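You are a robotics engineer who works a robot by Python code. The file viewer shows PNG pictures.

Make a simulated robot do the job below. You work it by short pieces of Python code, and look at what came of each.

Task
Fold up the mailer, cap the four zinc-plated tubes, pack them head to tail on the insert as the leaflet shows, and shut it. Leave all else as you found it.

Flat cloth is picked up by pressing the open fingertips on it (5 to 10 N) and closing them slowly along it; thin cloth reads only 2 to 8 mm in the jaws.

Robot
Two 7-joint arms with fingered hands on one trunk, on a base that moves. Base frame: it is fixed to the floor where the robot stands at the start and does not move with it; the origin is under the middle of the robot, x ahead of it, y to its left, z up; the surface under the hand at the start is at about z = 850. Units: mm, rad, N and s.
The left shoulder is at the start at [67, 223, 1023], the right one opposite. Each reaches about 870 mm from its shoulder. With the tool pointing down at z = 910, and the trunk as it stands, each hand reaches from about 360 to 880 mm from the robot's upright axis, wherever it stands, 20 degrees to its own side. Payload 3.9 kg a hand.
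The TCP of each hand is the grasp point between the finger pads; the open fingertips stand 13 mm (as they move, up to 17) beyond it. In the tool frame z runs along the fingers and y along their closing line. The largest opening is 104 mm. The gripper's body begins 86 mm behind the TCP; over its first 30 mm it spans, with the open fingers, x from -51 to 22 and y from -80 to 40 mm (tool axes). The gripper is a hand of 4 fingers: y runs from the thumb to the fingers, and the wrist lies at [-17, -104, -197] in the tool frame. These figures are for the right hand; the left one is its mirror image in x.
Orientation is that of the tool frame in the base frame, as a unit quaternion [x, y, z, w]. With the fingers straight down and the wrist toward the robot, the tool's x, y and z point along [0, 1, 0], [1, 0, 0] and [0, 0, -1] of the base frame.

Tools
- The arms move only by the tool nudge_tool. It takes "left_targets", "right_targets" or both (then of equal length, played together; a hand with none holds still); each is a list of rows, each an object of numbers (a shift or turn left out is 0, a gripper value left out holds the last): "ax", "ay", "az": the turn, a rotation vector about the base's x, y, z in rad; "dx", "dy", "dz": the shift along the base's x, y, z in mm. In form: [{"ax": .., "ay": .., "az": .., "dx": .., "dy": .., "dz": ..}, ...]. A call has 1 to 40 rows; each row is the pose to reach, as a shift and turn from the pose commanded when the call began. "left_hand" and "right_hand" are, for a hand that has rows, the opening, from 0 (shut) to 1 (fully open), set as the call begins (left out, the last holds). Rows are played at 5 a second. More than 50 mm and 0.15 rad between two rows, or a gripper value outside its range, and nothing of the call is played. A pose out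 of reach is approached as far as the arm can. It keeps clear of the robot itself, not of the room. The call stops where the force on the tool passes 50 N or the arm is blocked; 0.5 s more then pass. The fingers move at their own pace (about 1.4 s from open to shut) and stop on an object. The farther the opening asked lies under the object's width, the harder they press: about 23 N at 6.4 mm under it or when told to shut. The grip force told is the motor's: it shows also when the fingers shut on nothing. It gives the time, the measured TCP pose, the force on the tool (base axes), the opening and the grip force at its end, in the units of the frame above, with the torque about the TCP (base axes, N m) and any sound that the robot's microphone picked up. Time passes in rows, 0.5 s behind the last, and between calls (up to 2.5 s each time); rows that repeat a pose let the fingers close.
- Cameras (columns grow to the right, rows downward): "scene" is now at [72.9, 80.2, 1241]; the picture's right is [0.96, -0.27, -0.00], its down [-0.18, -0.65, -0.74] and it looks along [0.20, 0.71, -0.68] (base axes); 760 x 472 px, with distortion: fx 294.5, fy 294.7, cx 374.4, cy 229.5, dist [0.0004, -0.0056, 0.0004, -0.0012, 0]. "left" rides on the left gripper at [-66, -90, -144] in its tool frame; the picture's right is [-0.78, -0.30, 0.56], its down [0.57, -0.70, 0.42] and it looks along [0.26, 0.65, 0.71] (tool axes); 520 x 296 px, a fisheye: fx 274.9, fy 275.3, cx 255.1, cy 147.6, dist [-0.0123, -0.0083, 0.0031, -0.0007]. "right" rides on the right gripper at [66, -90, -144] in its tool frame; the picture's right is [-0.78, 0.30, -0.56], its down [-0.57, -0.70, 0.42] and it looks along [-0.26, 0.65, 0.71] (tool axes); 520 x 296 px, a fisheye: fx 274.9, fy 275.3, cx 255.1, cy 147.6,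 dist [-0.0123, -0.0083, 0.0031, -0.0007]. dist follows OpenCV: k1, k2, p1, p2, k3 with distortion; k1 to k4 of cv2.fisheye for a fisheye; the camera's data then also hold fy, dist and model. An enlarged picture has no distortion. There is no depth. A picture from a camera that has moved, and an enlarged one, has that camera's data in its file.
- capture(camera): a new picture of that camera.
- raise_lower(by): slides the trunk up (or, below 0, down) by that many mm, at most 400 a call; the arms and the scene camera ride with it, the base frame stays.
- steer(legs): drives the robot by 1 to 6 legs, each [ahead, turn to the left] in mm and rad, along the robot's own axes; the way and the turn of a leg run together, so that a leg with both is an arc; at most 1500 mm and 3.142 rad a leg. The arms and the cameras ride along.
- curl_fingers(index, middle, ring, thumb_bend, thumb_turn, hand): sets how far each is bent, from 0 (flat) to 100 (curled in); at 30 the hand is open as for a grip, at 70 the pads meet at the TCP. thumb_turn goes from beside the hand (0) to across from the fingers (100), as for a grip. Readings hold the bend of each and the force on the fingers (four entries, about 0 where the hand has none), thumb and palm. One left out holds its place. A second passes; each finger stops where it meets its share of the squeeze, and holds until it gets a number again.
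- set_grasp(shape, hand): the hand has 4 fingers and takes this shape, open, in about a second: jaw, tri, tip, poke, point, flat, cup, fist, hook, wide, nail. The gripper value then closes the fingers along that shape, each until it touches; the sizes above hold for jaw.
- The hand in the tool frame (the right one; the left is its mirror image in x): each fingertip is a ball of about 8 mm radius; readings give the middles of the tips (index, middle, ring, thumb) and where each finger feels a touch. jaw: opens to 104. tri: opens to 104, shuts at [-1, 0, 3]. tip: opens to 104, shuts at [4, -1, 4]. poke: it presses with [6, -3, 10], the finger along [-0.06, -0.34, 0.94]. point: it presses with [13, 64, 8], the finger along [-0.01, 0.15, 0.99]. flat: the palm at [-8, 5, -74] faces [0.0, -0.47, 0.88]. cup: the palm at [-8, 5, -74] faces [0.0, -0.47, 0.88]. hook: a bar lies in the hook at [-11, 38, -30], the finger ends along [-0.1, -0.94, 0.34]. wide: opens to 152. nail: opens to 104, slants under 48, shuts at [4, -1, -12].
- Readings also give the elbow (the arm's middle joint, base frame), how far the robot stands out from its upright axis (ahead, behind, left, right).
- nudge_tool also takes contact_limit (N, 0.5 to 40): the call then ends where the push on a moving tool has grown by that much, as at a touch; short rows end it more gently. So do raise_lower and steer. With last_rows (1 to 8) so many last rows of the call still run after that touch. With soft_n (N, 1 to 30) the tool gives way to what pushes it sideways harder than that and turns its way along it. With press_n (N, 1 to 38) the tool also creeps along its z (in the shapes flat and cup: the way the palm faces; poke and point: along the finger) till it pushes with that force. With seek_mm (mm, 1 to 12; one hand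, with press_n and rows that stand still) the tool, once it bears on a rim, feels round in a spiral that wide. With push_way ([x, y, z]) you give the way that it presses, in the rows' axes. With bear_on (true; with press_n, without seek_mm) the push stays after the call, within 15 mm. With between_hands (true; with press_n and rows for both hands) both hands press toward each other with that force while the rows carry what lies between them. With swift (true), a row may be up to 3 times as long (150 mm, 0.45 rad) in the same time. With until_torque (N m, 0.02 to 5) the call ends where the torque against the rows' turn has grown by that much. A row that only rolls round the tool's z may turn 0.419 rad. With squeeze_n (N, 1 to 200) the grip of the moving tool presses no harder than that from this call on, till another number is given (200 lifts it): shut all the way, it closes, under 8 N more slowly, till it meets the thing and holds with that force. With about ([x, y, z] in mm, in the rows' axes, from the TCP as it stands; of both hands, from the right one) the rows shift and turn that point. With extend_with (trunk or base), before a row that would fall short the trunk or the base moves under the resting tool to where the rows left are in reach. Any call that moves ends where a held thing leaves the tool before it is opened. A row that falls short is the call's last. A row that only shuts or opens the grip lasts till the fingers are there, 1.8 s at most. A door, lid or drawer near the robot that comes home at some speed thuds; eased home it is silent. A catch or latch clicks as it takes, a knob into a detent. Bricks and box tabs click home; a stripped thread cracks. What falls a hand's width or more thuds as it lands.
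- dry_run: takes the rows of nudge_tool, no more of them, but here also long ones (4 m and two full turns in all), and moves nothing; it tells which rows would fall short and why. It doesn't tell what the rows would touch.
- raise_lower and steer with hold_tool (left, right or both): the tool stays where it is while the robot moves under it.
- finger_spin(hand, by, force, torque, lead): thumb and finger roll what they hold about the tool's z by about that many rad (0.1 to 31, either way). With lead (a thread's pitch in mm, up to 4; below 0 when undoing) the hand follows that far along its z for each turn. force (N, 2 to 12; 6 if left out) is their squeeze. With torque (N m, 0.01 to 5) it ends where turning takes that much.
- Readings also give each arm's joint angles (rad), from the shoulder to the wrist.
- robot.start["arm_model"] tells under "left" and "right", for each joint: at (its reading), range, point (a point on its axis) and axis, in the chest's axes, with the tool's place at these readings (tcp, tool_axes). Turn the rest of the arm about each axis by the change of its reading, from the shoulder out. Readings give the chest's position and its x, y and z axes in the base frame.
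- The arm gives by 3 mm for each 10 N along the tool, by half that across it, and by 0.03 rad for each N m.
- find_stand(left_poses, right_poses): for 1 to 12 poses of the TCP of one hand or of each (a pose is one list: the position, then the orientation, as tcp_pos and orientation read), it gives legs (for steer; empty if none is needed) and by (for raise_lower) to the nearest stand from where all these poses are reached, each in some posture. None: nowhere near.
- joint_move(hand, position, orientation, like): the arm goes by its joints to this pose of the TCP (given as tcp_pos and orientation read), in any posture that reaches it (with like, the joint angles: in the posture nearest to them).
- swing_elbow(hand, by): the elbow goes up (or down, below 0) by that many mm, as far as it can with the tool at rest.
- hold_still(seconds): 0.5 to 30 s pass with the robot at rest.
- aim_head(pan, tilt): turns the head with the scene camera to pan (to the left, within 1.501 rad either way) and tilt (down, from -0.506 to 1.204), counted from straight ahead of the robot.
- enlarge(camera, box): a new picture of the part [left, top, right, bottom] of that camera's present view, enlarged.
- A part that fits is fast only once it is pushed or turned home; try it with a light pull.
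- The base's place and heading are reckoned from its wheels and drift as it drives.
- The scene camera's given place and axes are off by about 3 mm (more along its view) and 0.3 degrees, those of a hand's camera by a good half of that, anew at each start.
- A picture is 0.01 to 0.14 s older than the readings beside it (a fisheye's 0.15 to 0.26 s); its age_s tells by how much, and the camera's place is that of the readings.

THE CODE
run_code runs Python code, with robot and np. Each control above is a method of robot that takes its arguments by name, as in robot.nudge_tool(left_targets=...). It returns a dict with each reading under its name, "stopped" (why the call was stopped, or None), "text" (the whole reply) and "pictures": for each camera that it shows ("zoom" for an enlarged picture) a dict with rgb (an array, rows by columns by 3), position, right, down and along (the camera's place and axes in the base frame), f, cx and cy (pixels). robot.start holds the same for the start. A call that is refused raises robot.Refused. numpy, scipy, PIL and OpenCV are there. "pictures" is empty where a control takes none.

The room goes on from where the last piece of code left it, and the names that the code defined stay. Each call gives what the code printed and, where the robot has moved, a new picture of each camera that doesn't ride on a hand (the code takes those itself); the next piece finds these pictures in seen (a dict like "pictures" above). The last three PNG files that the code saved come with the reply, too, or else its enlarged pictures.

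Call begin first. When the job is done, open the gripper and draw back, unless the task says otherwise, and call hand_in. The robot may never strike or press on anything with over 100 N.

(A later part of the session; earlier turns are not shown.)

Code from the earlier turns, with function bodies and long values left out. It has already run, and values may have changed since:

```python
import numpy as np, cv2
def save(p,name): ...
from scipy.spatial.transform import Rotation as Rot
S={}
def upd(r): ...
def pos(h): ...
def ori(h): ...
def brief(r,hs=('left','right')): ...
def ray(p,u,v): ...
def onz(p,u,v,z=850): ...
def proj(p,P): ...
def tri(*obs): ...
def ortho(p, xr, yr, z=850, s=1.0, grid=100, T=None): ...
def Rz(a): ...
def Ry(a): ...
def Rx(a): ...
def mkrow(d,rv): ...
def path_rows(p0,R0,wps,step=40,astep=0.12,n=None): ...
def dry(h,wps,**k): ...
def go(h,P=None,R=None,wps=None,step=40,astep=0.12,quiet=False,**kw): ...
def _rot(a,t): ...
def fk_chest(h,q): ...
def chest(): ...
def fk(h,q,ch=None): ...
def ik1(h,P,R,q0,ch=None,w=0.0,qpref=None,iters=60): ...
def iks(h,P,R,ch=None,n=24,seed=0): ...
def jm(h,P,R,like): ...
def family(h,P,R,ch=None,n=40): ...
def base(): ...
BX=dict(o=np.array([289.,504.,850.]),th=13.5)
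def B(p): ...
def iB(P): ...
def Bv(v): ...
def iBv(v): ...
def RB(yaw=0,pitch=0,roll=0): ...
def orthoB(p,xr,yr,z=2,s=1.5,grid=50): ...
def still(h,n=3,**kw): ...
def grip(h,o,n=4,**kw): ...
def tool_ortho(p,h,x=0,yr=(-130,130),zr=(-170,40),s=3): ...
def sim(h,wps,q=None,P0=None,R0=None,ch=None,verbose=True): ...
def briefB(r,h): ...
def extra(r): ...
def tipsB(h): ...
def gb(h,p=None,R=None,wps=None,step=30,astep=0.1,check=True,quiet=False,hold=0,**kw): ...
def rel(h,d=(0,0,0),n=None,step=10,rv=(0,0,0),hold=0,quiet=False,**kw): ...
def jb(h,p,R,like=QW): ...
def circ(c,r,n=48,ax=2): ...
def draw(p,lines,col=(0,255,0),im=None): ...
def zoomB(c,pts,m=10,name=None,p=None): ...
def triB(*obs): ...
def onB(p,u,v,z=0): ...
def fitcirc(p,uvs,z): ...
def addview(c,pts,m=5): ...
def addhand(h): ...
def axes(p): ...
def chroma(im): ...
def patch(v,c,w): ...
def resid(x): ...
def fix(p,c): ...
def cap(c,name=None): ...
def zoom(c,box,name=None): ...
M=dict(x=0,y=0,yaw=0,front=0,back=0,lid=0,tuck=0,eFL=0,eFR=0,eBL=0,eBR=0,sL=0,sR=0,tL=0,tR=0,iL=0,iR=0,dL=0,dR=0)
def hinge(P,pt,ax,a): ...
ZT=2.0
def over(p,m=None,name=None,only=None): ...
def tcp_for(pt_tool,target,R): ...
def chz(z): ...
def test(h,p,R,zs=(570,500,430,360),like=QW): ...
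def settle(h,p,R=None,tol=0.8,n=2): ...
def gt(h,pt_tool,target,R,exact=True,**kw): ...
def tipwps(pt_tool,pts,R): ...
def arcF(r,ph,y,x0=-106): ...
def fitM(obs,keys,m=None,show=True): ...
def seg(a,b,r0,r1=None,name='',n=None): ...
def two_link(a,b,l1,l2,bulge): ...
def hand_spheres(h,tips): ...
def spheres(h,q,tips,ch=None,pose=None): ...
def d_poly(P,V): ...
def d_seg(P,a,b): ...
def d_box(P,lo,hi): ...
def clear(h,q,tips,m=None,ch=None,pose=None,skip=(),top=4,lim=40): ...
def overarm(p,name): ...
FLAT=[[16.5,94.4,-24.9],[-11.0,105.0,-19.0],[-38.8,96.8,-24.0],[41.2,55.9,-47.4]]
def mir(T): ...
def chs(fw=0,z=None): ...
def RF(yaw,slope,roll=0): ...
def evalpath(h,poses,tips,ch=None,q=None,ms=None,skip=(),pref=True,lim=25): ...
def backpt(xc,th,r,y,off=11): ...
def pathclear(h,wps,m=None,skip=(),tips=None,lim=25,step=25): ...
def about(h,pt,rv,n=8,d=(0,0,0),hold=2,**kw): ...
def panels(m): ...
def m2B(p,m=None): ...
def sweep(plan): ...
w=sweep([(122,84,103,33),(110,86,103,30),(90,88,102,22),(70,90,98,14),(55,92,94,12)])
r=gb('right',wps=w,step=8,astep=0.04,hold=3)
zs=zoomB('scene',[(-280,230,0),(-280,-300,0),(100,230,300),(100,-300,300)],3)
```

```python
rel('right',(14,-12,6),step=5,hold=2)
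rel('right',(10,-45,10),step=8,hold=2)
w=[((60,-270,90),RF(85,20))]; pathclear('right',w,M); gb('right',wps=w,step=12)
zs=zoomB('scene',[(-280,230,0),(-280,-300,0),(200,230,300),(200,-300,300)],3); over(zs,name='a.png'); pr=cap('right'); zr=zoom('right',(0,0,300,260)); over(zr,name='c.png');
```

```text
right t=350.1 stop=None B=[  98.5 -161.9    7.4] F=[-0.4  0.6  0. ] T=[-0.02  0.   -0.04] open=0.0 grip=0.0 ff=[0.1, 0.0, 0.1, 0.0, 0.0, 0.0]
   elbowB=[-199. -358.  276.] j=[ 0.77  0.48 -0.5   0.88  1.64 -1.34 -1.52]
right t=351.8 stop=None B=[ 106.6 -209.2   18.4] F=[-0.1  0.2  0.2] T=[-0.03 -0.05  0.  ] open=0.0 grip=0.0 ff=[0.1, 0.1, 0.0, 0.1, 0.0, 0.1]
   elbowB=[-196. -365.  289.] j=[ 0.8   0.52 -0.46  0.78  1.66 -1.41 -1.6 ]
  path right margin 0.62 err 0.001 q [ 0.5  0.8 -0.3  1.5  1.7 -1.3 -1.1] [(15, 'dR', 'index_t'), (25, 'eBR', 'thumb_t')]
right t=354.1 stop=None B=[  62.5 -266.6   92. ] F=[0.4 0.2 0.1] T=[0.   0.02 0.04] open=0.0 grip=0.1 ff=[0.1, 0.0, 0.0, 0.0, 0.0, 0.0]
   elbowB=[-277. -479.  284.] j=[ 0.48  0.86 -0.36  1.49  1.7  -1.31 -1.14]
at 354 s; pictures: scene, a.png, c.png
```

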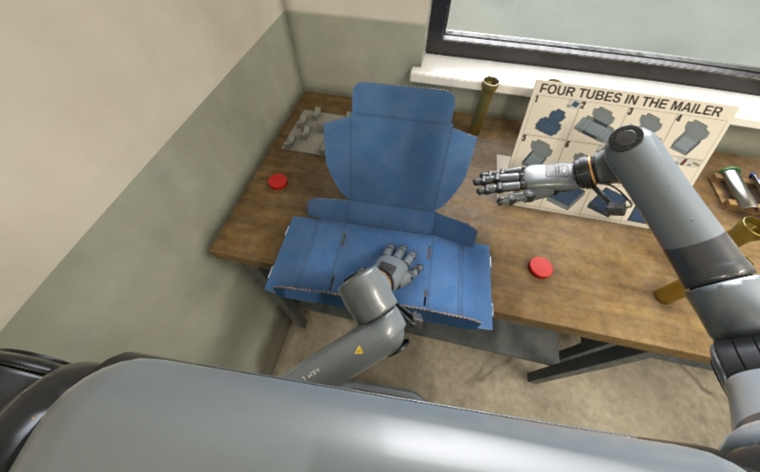

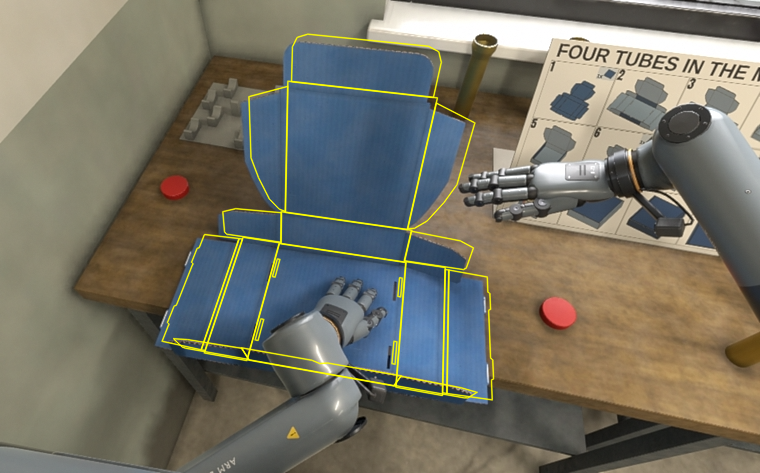

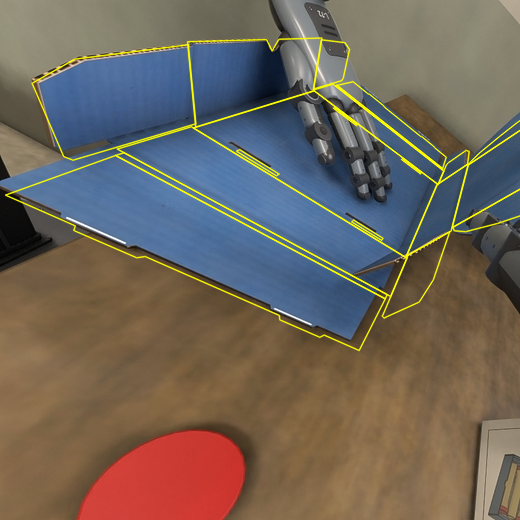

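```python
M['eBR']=18
fitM([(zs,'iR',1,488,403),(zs,'iL',1,156,346),(zs,'iR',10,484,279),(zs,'iL',10,202,238),(zs,'dR',5,465,124),(zs,'dL',5,242,102),(zs,'back',1,283,213),(zs,'back',2,410,231),(zs,'eBR',3,467,255),(zs,'lid',1,284,84),(zs,'lid',2,433,99),(zr,'iR',10,351,339),(zr,'eBR',4,355,273)],['x','y','yaw','back','eBR','lid','dR'])
def ppt(name,pt,off=0,m=None):
    # point given in flat-blank coords on a panel, off = along inner normal
    m=m or M; V=panels(m)[name]; V0=panels({k:0 for k in m})[name]
    R,_=Rot.align_vectors(np.vstack([V-V.mean(0),[np.cross(V[1]-V[0],V[-1]-V[0])/100]]),np.vstack([V0-V0.mean(0),[np.cross(V0[1]-V0[0],V0[-1]-V0[0])/100]]))
    return R.apply(np.array([pt[0],pt[1],ZT+off])-V0.mean(0))+V.mean(0)
Re=RF(15,55)
pts=[ppt('eBR',(148,-192),10,dict(M,eBR=a)) for a in(35,18,0,-15,-28)]; print(np.array(pts))
w=tipwps(FLAT[1],[pts[0]+[-10,-10,90],pts[0]],Re); w=[((20,-290,130),RF(60,25))]+w; pathclear('right',w,M)
```

```text
{'x': -117.1, 'y': 2.7, 'yaw': 3.5, 'back': 56.6, 'eBR': 22.2, 'lid': 16.3, 'dR': -13.8} res [ 0.8  1.8  0.5  0.2 -0.1  1.4 -2.4 -0.   2.4 -2.   2.5 -1.9 -4.3 -1.7 -2.4 -1.6  1.2  1.4 -1.   1.  -0.8  2.6  0.3  1.9  0.7 -0.2]
[[ -22.203 -163.251   64.542]
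 [  -4.403 -175.649   53.326]
 [  16.738 -181.473   39.646]
 [  34.695 -180.168   27.776]
 [  49.493 -174.557   17.81 ]]
  path right margin 0.02 err 0.005 q [ 0.4  1.  -0.8  2.3  0.7 -1.6  1. ] [(12, 'eBR', 'ring_t'), (20, 'dR', 'middle_t')]
at 354 s; pictures: none, as the robot has not moved
```

```python
zs2=zoomB('scene',[(-30,230,0),(-30,-260,0),(60,230,90),(60,-260,90)],3); over(zs2,name='a.png'); zr2=zoom('right',(120,30,330,200)); over(zr2,name='b.png'); save(zr2,'c.png')
```

```text
at 354 s; pictures: a.png, b.png, c.png
```

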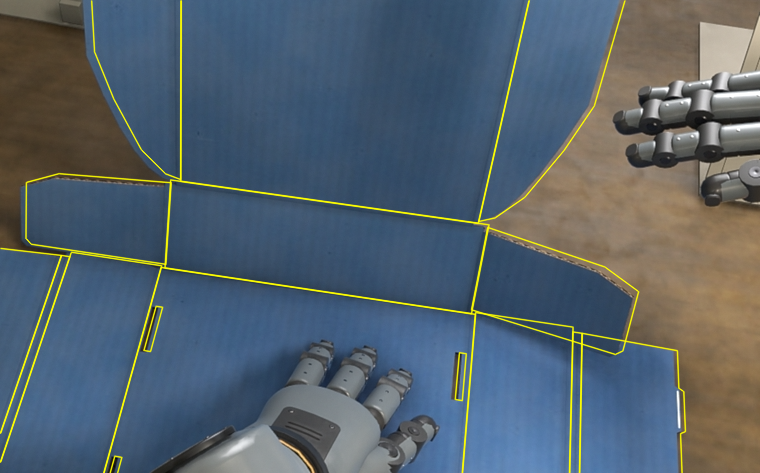

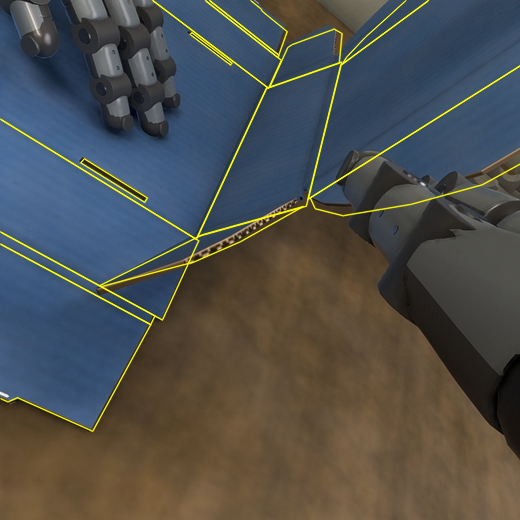

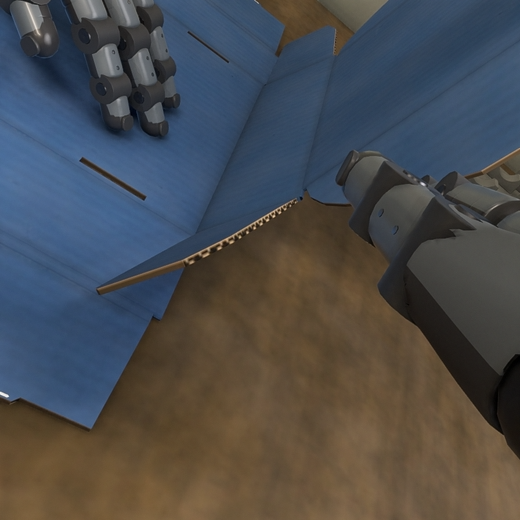

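```python
M.update(back=59,lid=12,dR=0,eBR=22)
JAW0=[[7,8,4],[-11,8,4],[-30,8,0],[0,-9,3]]
def jawtips(o): return [[7+5*o/104,8+o/2,4],[-11,8+o/2,4],[-30-5*o/104,8+o/2,0],[0,-9-o/2,3]]
def Rm(y,z):
    z=np.array(z,float)/np.linalg.norm(z); y=np.array(y,float); y=y-z*(y@z); y/=np.linalg.norm(y)
    return Rz(BX['th'])*Rot.from_matrix(np.array([np.cross(y,z),y,z]).T)
def earpose(th,e,lam,r=50,d=28,back=0,lag=0):
    t=np.radians(th); er=np.array([np.cos(t),0,np.sin(t)]); n=np.array([-np.sin(t),0,np.cos(t)]); Y=np.array([0,1.,0])
    E=Rot.from_rotvec(-er*np.radians(e)); n2=E.apply(n); Y2=E.apply(Y); l=np.radians(lam)
    z=-er*np.cos(l)+Y2*np.sin(l); p=np.array([109.5,-110,2])+er*r-Y2*d-n2*1-z*back
    Q=Rz(M['yaw'])*Ry(lag)
    return m2B(p),Rm(Q.apply(-n2),Q.apply(z))
print(earpose(59,22,45)[0],ppt('eBR',(159.5,-138)))
for lam in (40,50):
    pl=[(59,18,60),(59,18,0),(75,10,0),(90,-3,0),(105,-10,0),(120,-10,0),(135,-10,0)]
    poses=[earpose(t,e,lam,back=b) for t,e,b in pl]
    evalpath('right',poses[:2],jawtips(30),q=S['right_joint angles'],ms=[M,M],pref=False)
    evalpath('right',poses[1:],JAW0,q=S['right_joint angles'],ms=[dict(M,back=t,eBR=e) for t,e,b in pl[1:]],skip=('eBR',),pref=False)
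```

```text
[  18.042 -125.625   49.783] [  17.226 -125.299   50.261]
0 e 0.0 mg 0.62 4 [ 0.4  0.8 -0.6  1.9  0.9 -1.3  1.4] el [-299. -460.  251.] [(25, 'eBR', 'ring_t')]
1 e 0.0 mg 0.66 4 [ 0.4  0.7 -0.7  1.9  0.7 -1.2  1.5] el [-304. -441.  231.] [(10, 'eBR', 'thumb_t'), (16, 'table', 'ring_t'), (20, 'back', 'index_t'), (20, 'sR', 'ring_t')]
0 e 0.0 mg 0.67 4 [ 0.3  0.6 -0.6  1.8  0.7 -1.3  1.4] el [-312. -429.  218.] [(12, 'back', 'index_t'), (17, 'dR', 'index_t'), (21, 'sR', 'ring_t'), (23, 'lid', 'index_t')]
1 e 0.001 mg 0.56 4 [ 0.2  0.7 -0.6  2.   0.6 -1.   1.3] el [-357. -452.  213.] [(12, 'back', 'index_t'), (17, 'dR', 'index_t'), (20, 'sR', 'ring_t'), (23, 'lid', 'index_t')]
2 e 0.0 mg 0.55 4 [ 0.1  0.8 -0.6  2.   0.7 -0.6  1. ] el [-373. -476.  227.] [(12, 'back', 'index_t'), (18, 'dR', 'index_t'), (22, 'lid', 'index_t'), (22, 'sR', 'ring_t')]
3 e 0.0 mg 0.55 4 [ 0.   0.8 -0.7  2.   0.6 -0.3  0.8] el [-392. -487.  231.] [(12, 'back', 'index_t'), (18, 'dR', 'index_t'), (22, 'lid', 'index_t')]
4 e 0.0 mg 0.58 4 [-0.1  0.7 -0.6  1.9  0.4 -0.1  0.7] el [-440. -468.  209.] [(12, 'back', 'index_t'), (18, 'dR', 'index_t'), (22, 'lid', 'index_t')]
5 e 0.0 mg 0.68 4 [-0.2  0.6 -0.6  1.8  0.2  0.2  0.5] el [-470. -445.  194.] [(-6, 'eFR', 'w6'), (12, 'back', 'index_t'), (18, 'dR', 'index_t'), (20, 'sR', 'thumb_t')]
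0 e 0.0 mg 0.56 4 [ 0.3  0.8 -0.5  1.9  0.9 -1.1  1.5] el [-332. -477.  246.] [(21, 'eBR', 'thumb_t')]
1 e 0.0 mg 0.63 4 [ 0.3  0.7 -0.6  1.9  0.7 -1.   1.5] el [-331. -452.  225.] [(10, 'eBR', 'thumb_t'), (12, 'table', 'ring_t'), (16, 'sR', 'ring_t'), (20, 'back', 'index_t')]
0 e 0.0 mg 0.63 4 [ 0.2  0.7 -0.6  1.9  0.7 -1.1  1.5] el [-339. -439.  212.] [(12, 'back', 'index_t'), (16, 'dR', 'index_t'), (17, 'sR', 'ring_t'), (19, 'table', 'ring')]
1 e 0.0 mg 0.57 4 [ 0.1  0.7 -0.6  1.9  0.7 -0.8  1.3] el [-377. -457.  210.] [(12, 'back', 'index_t'), (16, 'dR', 'index_t'), (17, 'sR', 'ring_t'), (19, 'table', 'ring_t')]
2 e 0.0 mg 0.59 4 [ 0.1  0.8 -0.6  1.9  0.9 -0.4  0.9] el [-372. -487.  238.] [(12, 'back', 'index_t'), (17, 'dR', 'index_t'), (19, 'sR', 'ring_t'), (21, 'table', 'ring_t')]
3 e 0.0 mg 0.59 4 [ 0.2  1.  -0.8  1.9  1.1 -0.1  0.6] el [-362. -508.  265.] [(12, 'back', 'index_t'), (17, 'dR', 'index_t'), (22, 'lid', 'index_t'), (22, 'sR', 'ring_t')]
4 e 0.0 mg 0.61 4 [ 0.1  1.  -0.8  1.9  0.9  0.1  0.4] el [-385. -507.  255.] [(12, 'back', 'index_t'), (17, 'dR', 'index_t'), (21, 'lid', 'index_t'), (22, 'sR', 'ring_t')]
5 e 0.001 mg 0.69 4 [ 0.1  0.9 -0.9  1.8  0.8  0.4  0.3] el [-390. -502.  248.] [(12, 'back', 'index_t'), (17, 'dR', 'index_t'), (20, 'eFR', 'w6'), (21, 'lid', 'index_t')]
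at 354 s; pictures: none, as the robot has not moved
```

```python
w=[((30,-290,130),RF(70,25))]; gb('right',wps=w,step=20,quiet=True)
upd(robot.set_grasp(shape='jaw',hand='right')); r=grip('right',0.3,8)
w=[earpose(59,18,50,r=51,back=80)]; pathclear('right',w,M); gb('right',wps=w,step=20)
w=[earpose(59,18,50,r=51,back=0)]; gb('right',wps=w,step=8,contact_limit=3); settle('right',*w[0]); print(tipsB('right'))
zs=zoomB('scene',[(-60,0,0),(-60,-300,0),(60,0,120),(60,-300,120)],3); over(zs,name='a.png'); zr=zoom('right',(130,60,330,260)); over(zr,name='b.png');
```

```text
path right margin 0.56 err 0.0 q [ 0.2  0.8 -0.4  2.   0.9 -1.2  1.4] []
right t=363.9 stop=None B=[  35.6 -183.8  104.9] F=[-0.3 -0.9  0.6] T=[0. 0. 0.] open=32.2 grip=0.1 ff=[0.0, 0.1, 0.1, 0.0, 0.0, 0.0]
   elbowB=[-335. -470.  237.] j=[ 0.23  0.78 -0.4   1.95  0.9  -1.18  1.4 ]
right t=367.6 stop=None B=[  20.6 -125.7   48.3] F=[ 0.6  0.6 -0.7] T=[ 0.05  0.02 -0.04] open=32.2 grip=0.1 ff=[0.0, 0.0, 0.0, 0.0, 0.0, 0.0]
   elbowB=[-337. -434.  208.] j=[ 0.22  0.64 -0.56  1.88  0.71 -1.1   1.46]
right settled [  19.9 -126.5   49.6]
[[  43.376 -123.793   40.176]
 [  32.105 -136.286   29.503]
 [  22.578 -152.793   20.038]
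 [  -0.309 -118.125   59.228]]
at 369 s; pictures: scene, a.png, b.png
```

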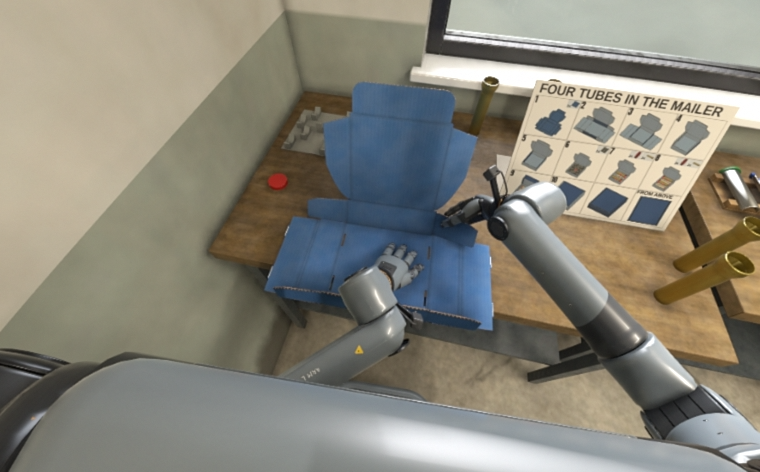

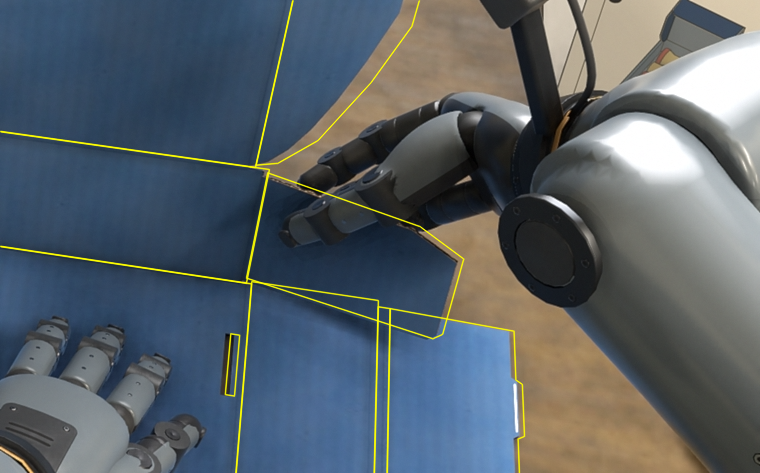

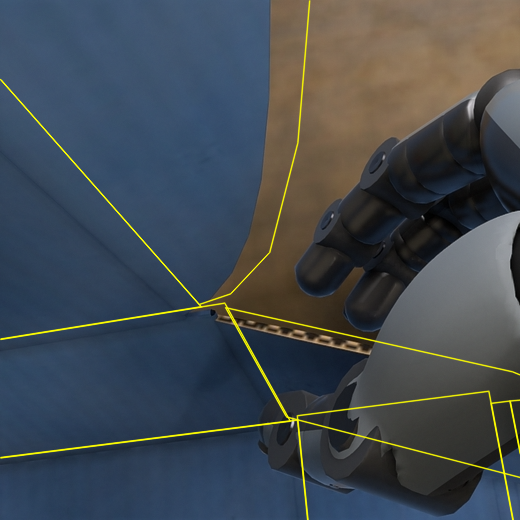

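```python
r=grip('right',0,6,squeeze_n=20); briefB(r,'right')
def esw(pl,**k):
    w=[earpose(t,e,50,r=51) for t,e in pl]; r=gb('right',wps=w,step=5,astep=0.05,hold=2,**k); briefB(r,'left'); return r
r=esw([(68,14),(78,8),(88,-2)])
r=esw([(96,-10),(105,-14)],contact_limit=12)
M.update(back=105,eBR=-12,dR=15)
zs=zoomB('scene',[(-240,200,0),(-240,-300,0),(60,200,120),(60,-300,120)],3); over(zs,name='a.png'); zr=zoom('right',(60,20,330,290)); over(zr,name='b.png');
```

```text
right t=372.5 stop=None B=[  19.5 -125.1   51.9] F=[-0.6  2.9  0.5] T=[-0.01 -0.07  0.01] open=0.3 grip=19.9 ff=[8.7, 4.8, 2.8, 0.0, 17.1, 0.0]
   elbowB=[-338. -436.  211.] j=[ 0.22  0.64 -0.55  1.88  0.71 -1.1   1.47]
right t=376.2 stop=None B=[   5.5 -128.1   51.7] F=[0.3 1.5 2.6] T=[ 0.01  0.02 -0.06] open=0.0 grip=20.1 ff=[11.9, 4.8, 1.0, 0.0, 17.3, 0.1]
   elbowB=[-371. -486.  238.] j=[ 0.11  0.83 -0.62  1.92  0.93 -0.48  0.89]
left t=376.2 stop=None B=[-163.4  -29.1   -7.6] F=[-0.6  1.  16.8] T=[-0.13 -1.75  0.08] open=96.1 grip=0.1 ff=[0.0, 16.6, 0.1, 0.0, 0.0, 0.0]
   elbowB=[-531.  206.  157.] j=[-0.2   0.28 -0.92  2.04 -0.35 -1.21  0.68]
right t=378.7 stop=None B=[  -7.  -128.4   53.7] F=[ 1.7  2.  -0.9] T=[ 0.08  0.   -0.06] open=0.0 grip=20.1 ff=[12.9, 4.3, 1.0, 0.0, 16.7, 0.0]
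   elbowB=[-345. -512.  278.] j=[ 0.22  1.01 -0.78  1.92  1.41 -0.19  0.28]
left t=378.7 stop=None B=[-163.   -29.3   -7.5] F=[-1.9  1.3 17.8] T=[-0.13 -1.89  0.08] open=96.1 grip=0.2 ff=[0.0, 17.4, 0.0, 0.0, 0.0, 0.0]
   elbowB=[-531.  206.  157.] j=[-0.2   0.28 -0.92  2.04 -0.36 -1.21  0.68]
at 379 s; pictures: scene, a.png, b.png
```

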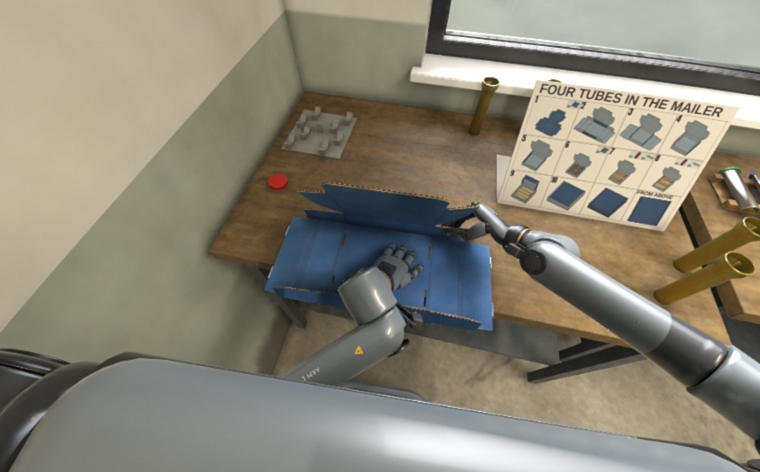

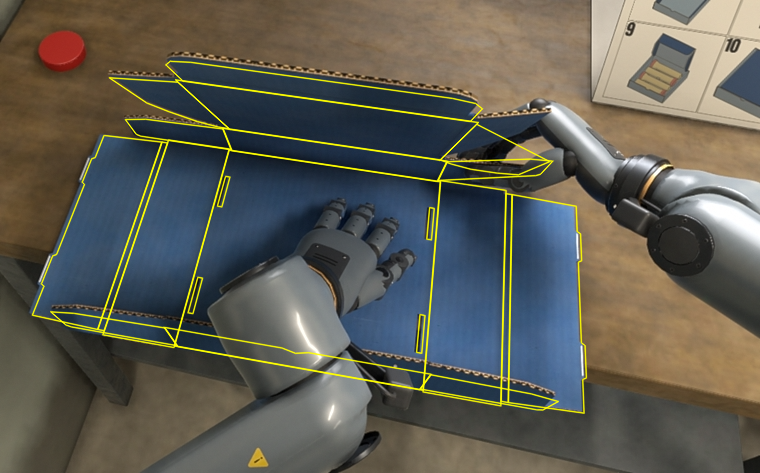

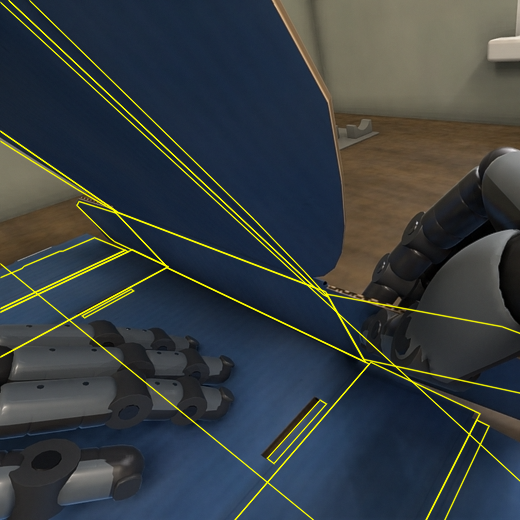

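```python
r=esw([(115,-12),(125,-10)],contact_limit=12)
if not r['stopped']: r=esw([(136,-10)],contact_limit=8)
M.update(back=133,eBR=-8,dR=0,lid=0)
zs=zoomB('scene',[(-240,200,0),(-240,-300,0),(60,200,120),(60,-300,120)],3); over(zs,name='a.png'); zr=zoom('right',(60,20,330,290)); over(zr,name='b.png');
```

```text
right t=381.2 stop=None B=[ -22.9 -129.6   48.2] F=[-0.4 -0.6  3.6] T=[ 0.05  0.04 -0.07] open=0.0 grip=19.5 ff=[14.1, 4.5, 0.7, 0.0, 17.3, 0.0]
   elbowB=[-443. -458.  206.] j=[-0.14  0.65 -0.35  1.9   1.88 -0.34 -0.77]
left t=381.2 stop=None B=[-163.5  -29.1   -7.8] F=[-1.1  0.2 15.6] T=[-0.12 -1.74  0.12] open=96.1 grip=0.1 ff=[0.0, 16.2, 0.1, 0.1, 0.0, 0.0]
   elbowB=[-531.  209.  161.] j=[-0.2   0.28 -0.92  2.03 -0.35 -1.21  0.68]
right t=382.9 stop=None B=[ -33.  -130.7   44. ] F=[ 2.9 -0.8  6.4] T=[ 0.08  0.02 -0.04] open=0.3 grip=19.6 ff=[15.8, 5.2, 2.2, 0.0, 16.5, 0.0]
   elbowB=[-478. -404.  176.] j=[-0.24  0.42 -0.18  1.83  2.01 -0.56 -1.2 ]
left t=382.9 stop=None B=[-163.3  -29.2   -8. ] F=[-1.3  1.2 16.5] T=[-0.13 -1.75  0.12] open=96.1 grip=0.1 ff=[0.0, 16.4, 0.0, 0.0, 0.0, 0.1]
   elbowB=[-531.  209.  161.] j=[-0.2   0.28 -0.92  2.03 -0.36 -1.21  0.68]
at 383 s; pictures: scene, a.png, b.png
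```

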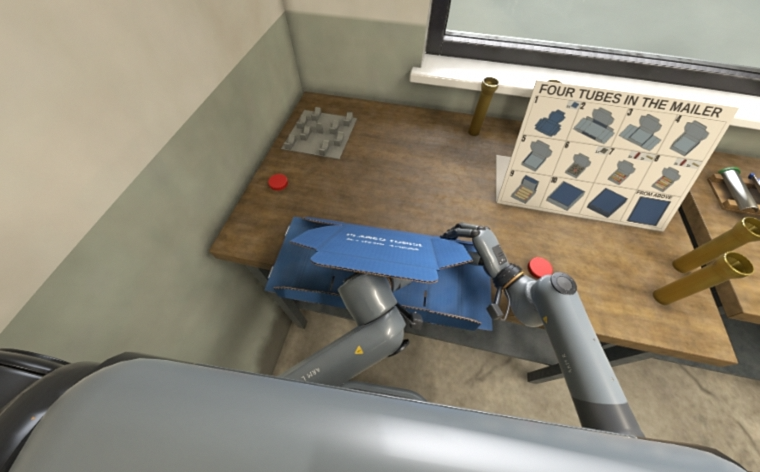

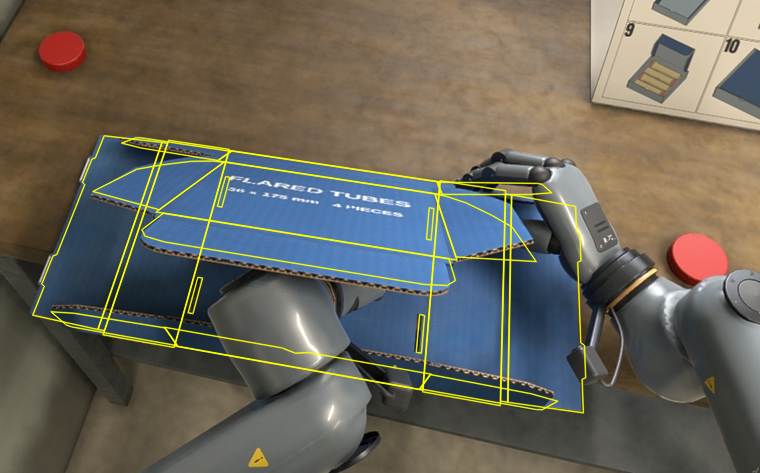

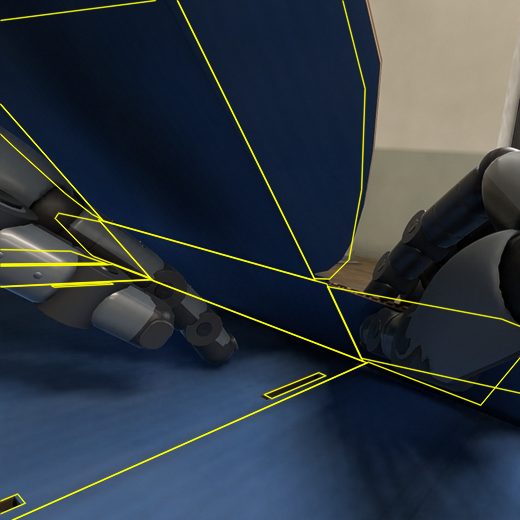

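```python
r=esw([(141,-10)],contact_limit=8)
r=esw([(130,-10),(118,-10),(105,-10),(95,-5),(88,0)])
r=grip('right',0.4,6); briefB(r,'right')
gb('right',wps=[earpose(88,0,50,r=51,back=90)],step=12)
M.update(back=88,eBR=0,dR=0,lid=5)
zs=zoomB('scene',[(-240,200,0),(-240,-300,0),(60,200,340),(60,-300,340)],3); over(zs,name='a.png'); zr=zoom('right',(0,0,330,290)); over(zr,name='b.png');
```

```text
right t=384.2 stop=None B=[ -35.7 -129.5   39.5] F=[ 1.  -3.4 10.9] T=[ 0.04 -0.01 -0.04] open=0.8 grip=20.0 ff=[16.3, 5.8, 2.5, 0.0, 17.0, 0.0]
   elbowB=[-482. -383.  169.] j=[-0.25  0.32 -0.12  1.77  2.07 -0.68 -1.37]
left t=384.2 stop=None B=[-163.9  -29.3   -8. ] F=[-0.3  1.3 16.3] T=[-0.16 -1.75  0.1 ] open=96.1 grip=0.0 ff=[0.1, 16.1, 0.1, 0.0, 0.1, 0.1]
   elbowB=[-531.  209.  161.] j=[-0.2   0.28 -0.92  2.03 -0.36 -1.21  0.68]
right t=389.5 stop=None B=[   3.9 -127.3   51.9] F=[0.5 1.  8.8] T=[-0.05 -0.03  0.06] open=1.3 grip=20.4 ff=[10.8, 4.8, 2.9, 0.0, 19.5, 0.1]
   elbowB=[-218. -490.  425.] j=[ 1.14  1.19 -1.74  1.9   2.63  0.22 -0.07]
left t=389.5 stop=None B=[-163.7  -29.5   -8.4] F=[ 2.2  1.  16.6] T=[-0.1  -1.84  0.06] open=96.1 grip=0.1 ff=[0.0, 17.0, 0.0, 0.0, 0.0, 0.1]
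   elbowB=[-531.  209.  161.] j=[-0.2   0.28 -0.92  2.03 -0.36 -1.2   0.68]
right t=393.3 stop=None B=[   4.1 -127.4   52.4] F=[ 1.1  0.7 -0.3] T=[0.04 0.   0.03] open=40.7 grip=0.1 ff=[0.0, 0.0, 0.0, 0.0, 0.0, 0.0]
   elbowB=[-221. -489.  428.] j=[ 1.14  1.19 -1.74  1.9   2.63  0.22 -0.07]
right t=395.6 stop=None B=[  10.3 -197.8  104.9] F=[ 0.3 -0.1 -1. ] T=[ 0.03 -0.02 -0.03] open=40.7 grip=0.1 ff=[0.0, 0.1, 0.0, 0.1, 0.0, 0.1]
   elbowB=[-273. -531.  465.] j=[ 1.13  1.45 -1.66  2.01  2.48  0.06  0.08]
at 396 s; pictures: scene, a.png, b.png
```

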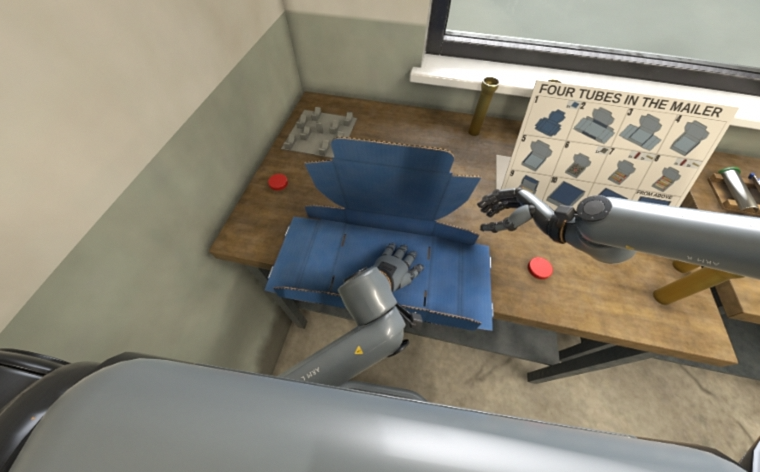

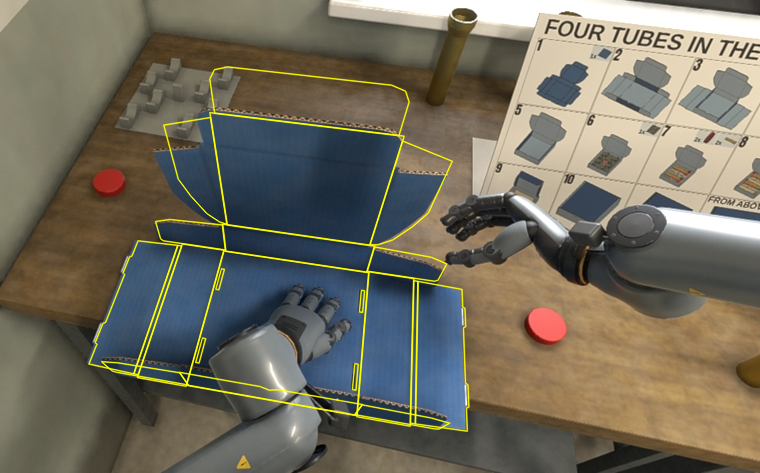

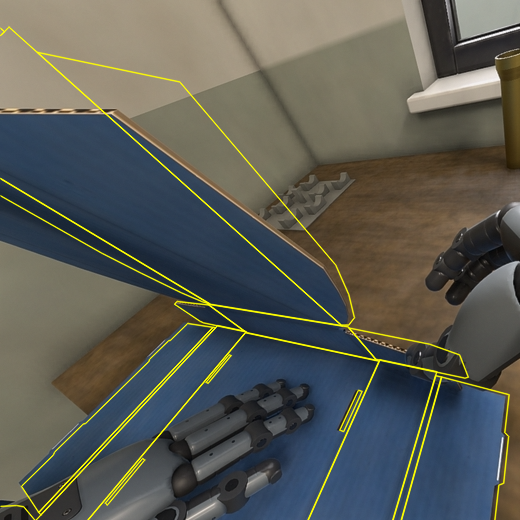

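```python
M.update(front=96,lid=14)
fitM([(zs,'dR',5,445,173),(zs,'dL',5,155,151),(zs,'back',1,227,225),(zs,'back',2,374,246),(zs,'eBR',3,446,268),(zs,'eBL',3,157,223),(zr,'back',2,349,331),(zr,'dR',5,118,110),(zs,'lid',1,199,119),(zs,'lid',2,402,142),(zs,'eFL',3,103,358),(zs,'eFR',3,449,423)],['back','eBR','lid','dR','front'])
def lidpose(a,lam=75,hgt=50,y=-86,back=0,wall=90):
    t=np.radians(wall); c=np.array([109.5+67*np.cos(t),0,2+67*np.sin(t)]); t=np.radians(wall+a)
    er=np.array([np.cos(t),0,np.sin(t)]); n=np.array([-np.sin(t),0,np.cos(t)]); Y=np.array([0,1.,0]); l=np.radians(lam)
    z=-er*np.cos(l)+Y*np.sin(l); p=c+er*hgt+Y*y-n-z*back; Q=Rz(M['yaw'])
    return m2B(p),Rm(Q.apply(-n),Q.apply(z))
pl=[(14,110),(14,0),(0,0),(-20,0),(-40,0),(-55,0)]
poses=[lidpose(a,back=b) for a,b in pl]
evalpath('right',poses[:2],jawtips(30),q=[0.3,0.7,-0.5,1.9,0.9,-1.0,1.0],ms=[M,M])
evalpath('right',poses[1:],JAW0,q=[0.3,0.7,-0.5,1.9,0.9,-1.0,1.0],ms=[dict(M,back=90,lid=a) for a,b in pl[1:]],skip=('lid',));
```

```text
{'back': 90.7, 'eBR': 3.0, 'lid': 6.7, 'dR': 4.0, 'front': 86.8} res [  6.6   3.4   3.9 -15.   -5.7   0.3   0.3   1.3   0.2   0.   -2.5  -0.8  -3.   -1.7   0.6  -0.    6.1   6.4   0.7   7.9  -1.4   1.8   0.2  -2. ]
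0 e 0.0 mg 0.56 4 [-0.2  0.3  0.1  2.   1.6 -0.9 -0. ] el [-464. -375.  163.] [(22, 'dR', 'index_t')]
1 e 0.0 mg 0.56 2 [-0.2  0.2 -0.1  1.9  1.4 -0.8 -0. ] el [-459. -333.  153.] [(-5, 'dR', 'palm'), (8, 'lid', 'index_t'), (21, 'back', 'ring_t')]
0 e 0.0 mg 0.62 4 [ 0.2  0.9 -0.9  1.9  0.8  0.2  1.1] el [-358. -494.  252.] [(-1, 'dR', 'palm'), (13, 'back', 'ring_t'), (20, 'eBR', 'ring_t')]
1 e 0.001 mg 0.58 4 [ 0.2  0.9 -0.9  1.9  0.9  0.   1.3] el [-344. -498.  264.] [(-1, 'dR', 'palm'), (13, 'back', 'ring_t'), (20, 'eBR', 'ring_t')]
2 e 0.001 mg 0.59 4 [ 0.4  1.  -1.   1.9  1.2 -0.2  1.4] el [-300. -503.  302.] [(-1, 'dR', 'palm'), (13, 'back', 'ring_t'), (19, 'eBR', 'ring_t')]
3 e 0.0 mg 0.7 4 [ 0.7  1.1 -1.1  1.8  1.7 -0.4  1.4] el [-255. -491.  339.] [(-1, 'dR', 'palm'), (13, 'back', 'ring_t'), (19, 'eBR', 'ring_t')]
4 e 0.001 mg 0.85 4 [ 0.8  1.  -1.1  1.7  1.9 -0.6  1.4] el [-237. -472.  336.] [(-1, 'dR', 'palm'), (13, 'back', 'ring_t'), (18, 'eBR', 'ring_t')]
at 396 s; pictures: none, as the robot has not moved
```

```python
print(triB((zs,445,173),(zr,118,110)),panels(M)['dR'][5])
gb('right',wps=[lidpose(10,back=135)],step=15,check=False)
r=upd(robot.swing_elbow(hand='right',by=-180)); briefB(r,'right')
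zs=zoomB('scene',[(-60,200,60),(-60,-200,60),(-60,200,340),(-60,-200,340),(20,200,60)],3); save(zs,'a.png'); zr=zoom('right',(0,0,330,290)); save(zr,'b.png');
```

```text
(array([ -23.8, -145.3,  253.8]), [0.2, 0.2]) [ -26.757 -152.435  253.428]
right t=398.1 stop=None B=[  -7.2 -205.1  155.6] F=[ 0.5 -0.3  0.4] T=[ 0.   -0.03  0.03] open=40.7 grip=0.0 ff=[0.0, 0.1, 0.0, 0.1, 0.1, 0.0]
   elbowB=[-426. -516.  258.] j=[-0.13  0.92 -0.16  1.92  2.28 -0.53 -0.17]
right t=399.9 stop=None B=[  -7.1 -204.8  155.5] F=[-0.5  0.7 -0.9] T=[ 0.    0.   -0.04] open=40.7 grip=0.1 ff=[0.1, 0.0, 0.0, 0.1, 0.0, 0.0]
   elbowB=[-448. -332.  156.] j=[-0.13  0.12  0.26  1.96  1.48 -1.16  0.08]
at 400 s; pictures: scene, a.png, b.png
```

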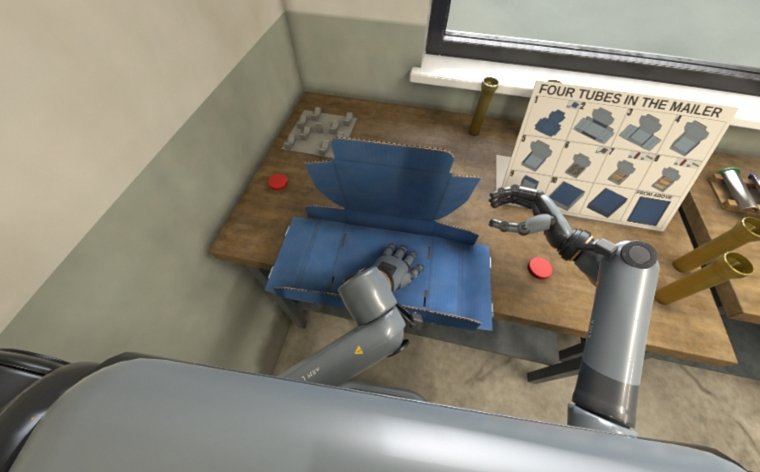

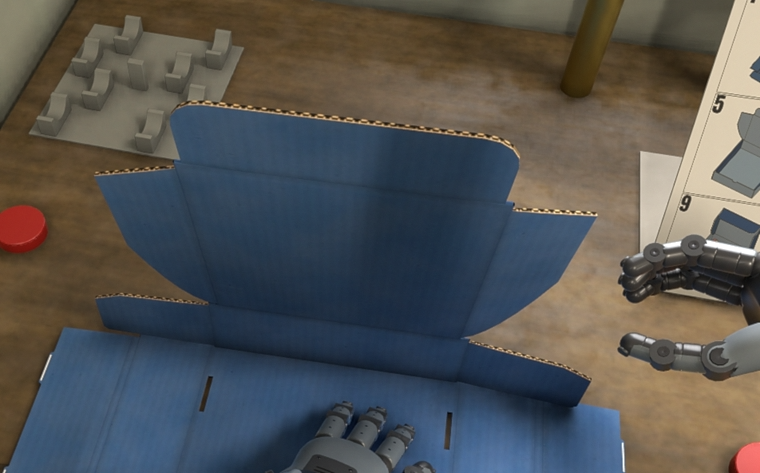

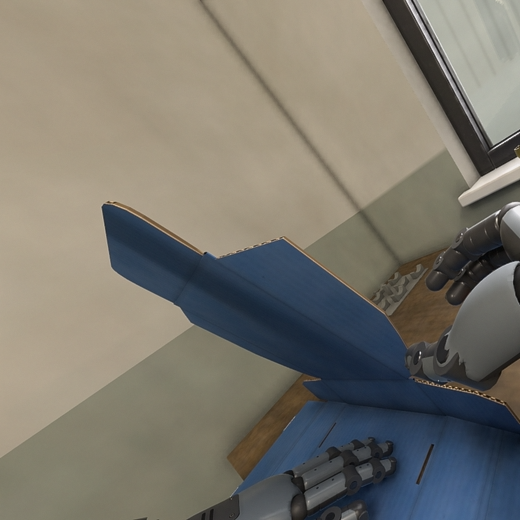

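```python
fitM([(zs,'dR',5,597,215),(zs,'dL',5,96,175),(zs,'back',1,208,304),(zs,'back',2,467,340),(zs,'eBR',3,591,379),(zs,'eBL',3,97,299),(zs,'lid',1,174,162),(zs,'lid',2,514,203),(zs,'iR',10,619,410),(zs,'iL',10,63,329),(zr,'back',2,411,378),(zr,'dR',5,282,238),(zr,'lid',2,203,254),(zr,'lid',1,180,307),(zr,'eBR',3,511,405)],['x','y','yaw','back','eBR','eBL','lid','dR','dL'])
over(zr,name='b.png')
a0=M['lid']+M['back']-90
w=[lidpose(a0,back=100,y=-88),lidpose(a0,back=0,y=-88)]; pathclear('right',w,M)
```

```text
{'x': -118.6, 'y': 4.4, 'yaw': 3.6, 'back': 91.5, 'eBR': 5.1, 'eBL': -0.1, 'lid': 11.6, 'dR': -17.2, 'dL': -0.6} res [ 0.7  0.9 -2.6 -0.8  0.4 -0.5  3.   0.9  1.7  0.6 -2.7 -1.  -2.4 -0.2  1.   2.3  0.3  0.6  2.6 -0.6  2.4  1.   1.3 -0.8  1.9 -1.7 -5.2 -4.2 -5.5 -2. ]
  path right margin 0.33 err 0.0 q [-0.2 -0.1  0.   1.9  1.3 -1.  -0.1] [(-5, 'dR', 'palm'), (15, 'lid', 'thumb_t')]
at 400 s; pictures: b.png
```

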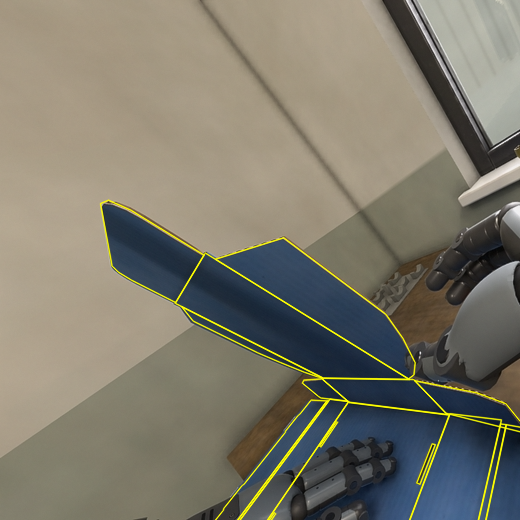

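```python
LP=lambda a,back=0,wall=90: lidpose(a,lam=83,hgt=47,y=-91,back=back,wall=wall)
w=[LP(a0,100),LP(a0,0)]; pathclear('right',w,M)
r=gb('right',wps=w,step=10,right_hand=0.5,contact_limit=3); 
r=grip('right',0,6,squeeze_n=22); briefB(r,'right')
r=gb('right',wps=[LP(a) for a in(0,-15,-30)],step=5,astep=0.05,hold=2); briefB(r,'left')
r=gb('right',wps=[LP(a) for a in(-42,-55)],step=5,astep=0.05,hold=2); briefB(r,'left')
M.update(lid=-50,back=88)
zs=zoomB('scene',[(-140,200,0),(-140,-250,0),(240,200,240),(240,-250,240)],3); over(zs,name='a.png');
```

```text
path right margin 0.31 err 0.0 q [-0.1 -0.1  0.1  1.8  1.5 -1.  -0.2] [(5, 'dR', 'palm'), (14, 'eBR', 'palm'), (15, 'lid', 'thumb_t')]
right t=405.9 stop=None B=[-13.9 -81.7 113.2] F=[ 0.1 -0.1 -0.1] T=[ 0.01 -0.   -0.02] open=50.7 grip=0.1 ff=[0.1, 0.0, 0.1, 0.0, 0.0, 0.0]
   elbowB=[-446. -344.  154.] j=[-0.13  0.2  -0.09  1.81  1.72 -0.78 -0.17]
right t=409.2 stop=None B=[-15.2 -81.  112.9] F=[0.7 2.4 0.8] T=[ 0.01 -0.05  0.  ] open=0.2 grip=21.9 ff=[10.5, 7.5, 3.2, 0.0, 20.3, 0.1]
   elbowB=[-447. -345.  152.] j=[-0.13  0.19 -0.09  1.81  1.72 -0.78 -0.17]
right t=413.5 stop=None B=[ 22.2 -78.6 108.8] F=[ 1.6  0.  -0.3] T=[-0.03 -0.34  0.02] open=0.2 grip=22.0 ff=[6.8, 9.3, 7.6, 0.1, 20.0, 0.0]
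   elbowB=[-390. -384.  168.] j=[ 0.05  0.38 -0.26  1.83  1.22 -0.87  1.04]
left t=413.5 stop=None B=[-163.2  -30.1   -8.9] F=[-1.9 -0.3 18.8] T=[-0.16 -1.94  0.04] open=96.1 grip=0.0 ff=[0.0, 18.0, 0.0, 0.1, 0.0, 0.0]
   elbowB=[-535.  208.  156.] j=[-0.2   0.28 -0.92  2.03 -0.36 -1.2   0.68]
right t=416.6 stop=None B=[ 35.8 -78.1  96.6] F=[ 4.  -2.3  0.5] T=[ 0.09 -0.37  0.  ] open=0.2 grip=21.4 ff=[5.7, 11.1, 7.7, 0.0, 21.2, 0.1]
   elbowB=[-341. -380.  182.] j=[ 0.21  0.4  -0.27  1.71  1.22 -1.13  1.45]
left t=416.6 stop=None B=[-163.5  -30.2   -9.1] F=[-2.   1.  17.7] T=[-0.11 -1.9   0.07] open=96.1 grip=0.1 ff=[0.0, 17.8, 0.1, 0.0, 0.1, 0.0]
   elbowB=[-535.  208.  156.] j=[-0.2   0.28 -0.92  2.03 -0.36 -1.2   0.68]
at 417 s; pictures: scene, a.png
```

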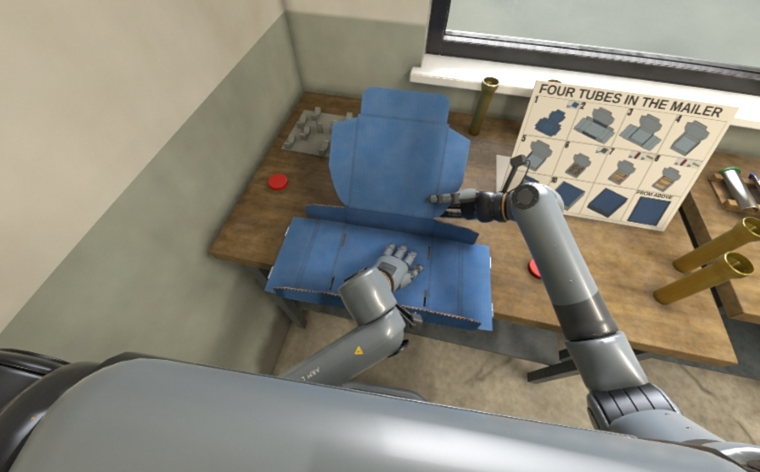

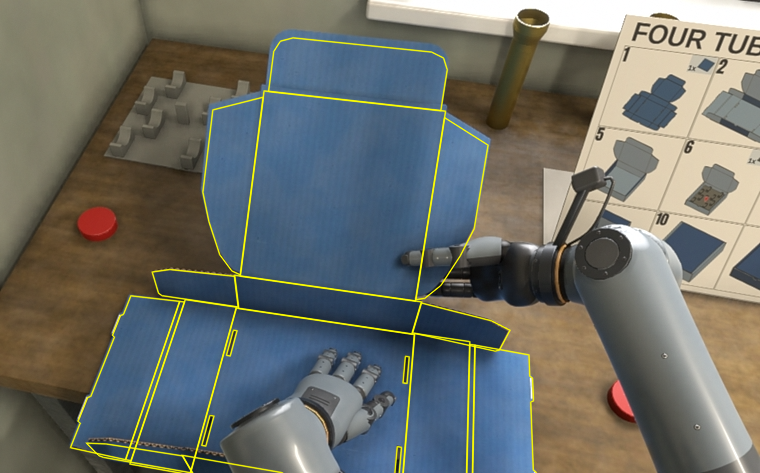

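```python
r=gb('right',wps=[LP(a) for a in(-60,)],step=5,astep=0.05,hold=2)
r=gb('right',wps=[LP(a) for a in(-45,-30,-24)],step=5,astep=0.06,hold=2)
r=grip('right',0.55,6); briefB(r,'right')
r=gb('right',wps=[LP(-24,125)],step=12)
M.update(lid=-22,back=88)
zs=zoomB('scene',[(-240,200,0),(-240,-250,0),(160,200,320),(160,-250,320)],3); over(zs,name='a.png'); zr=zoom('right',(0,0,330,290)); over(zr,name='b.png');
```

```text
right t=417.9 stop=None B=[ 38.8 -77.   93.4] F=[ 3.7 -1.7 -0.8] T=[ 0.1  -0.27 -0.06] open=0.2 grip=22.0 ff=[6.5, 10.8, 6.5, 0.0, 21.2, 0.0]
   elbowB=[-332. -380.  187.] j=[ 0.24  0.4  -0.27  1.66  1.24 -1.18  1.51]
right t=421.2 stop=None B=[ 14.4 -77.6 107.8] F=[ 0.  -3.   0.4] T=[ 0.05 -0.13 -0.01] open=0.2 grip=22.3 ff=[8.9, 9.1, 2.4, 0.0, 17.8, 0.0]
   elbowB=[-404. -382.  170.] j=[ 0.01  0.37 -0.26  1.86  1.22 -0.81  0.95]
right t=424.3 stop=None B=[ 13.1 -77.2 110.1] F=[ 0.1 -0.2 -0.2] T=[-0.   -0.02  0.01] open=56.3 grip=0.0 ff=[0.1, 0.1, 0.1, 0.0, 0.1, 0.0]
   elbowB=[-401. -380.  169.] j=[ 0.01  0.37 -0.26  1.86  1.22 -0.81  0.96]
right t=427.0 stop=None B=[  31.2 -200.5  129.5] F=[ 0.1 -0.2 -0.7] T=[ 0.01 -0.02 -0.01] open=56.3 grip=0.0 ff=[0.0, 0.0, 0.0, 0.0, 0.0, 0.0]
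   elbowB=[-395. -430.  192.] j=[ 0.    0.52 -0.01  1.78  1.55 -0.99  0.76]
at 427 s; pictures: scene, a.png, b.png
```

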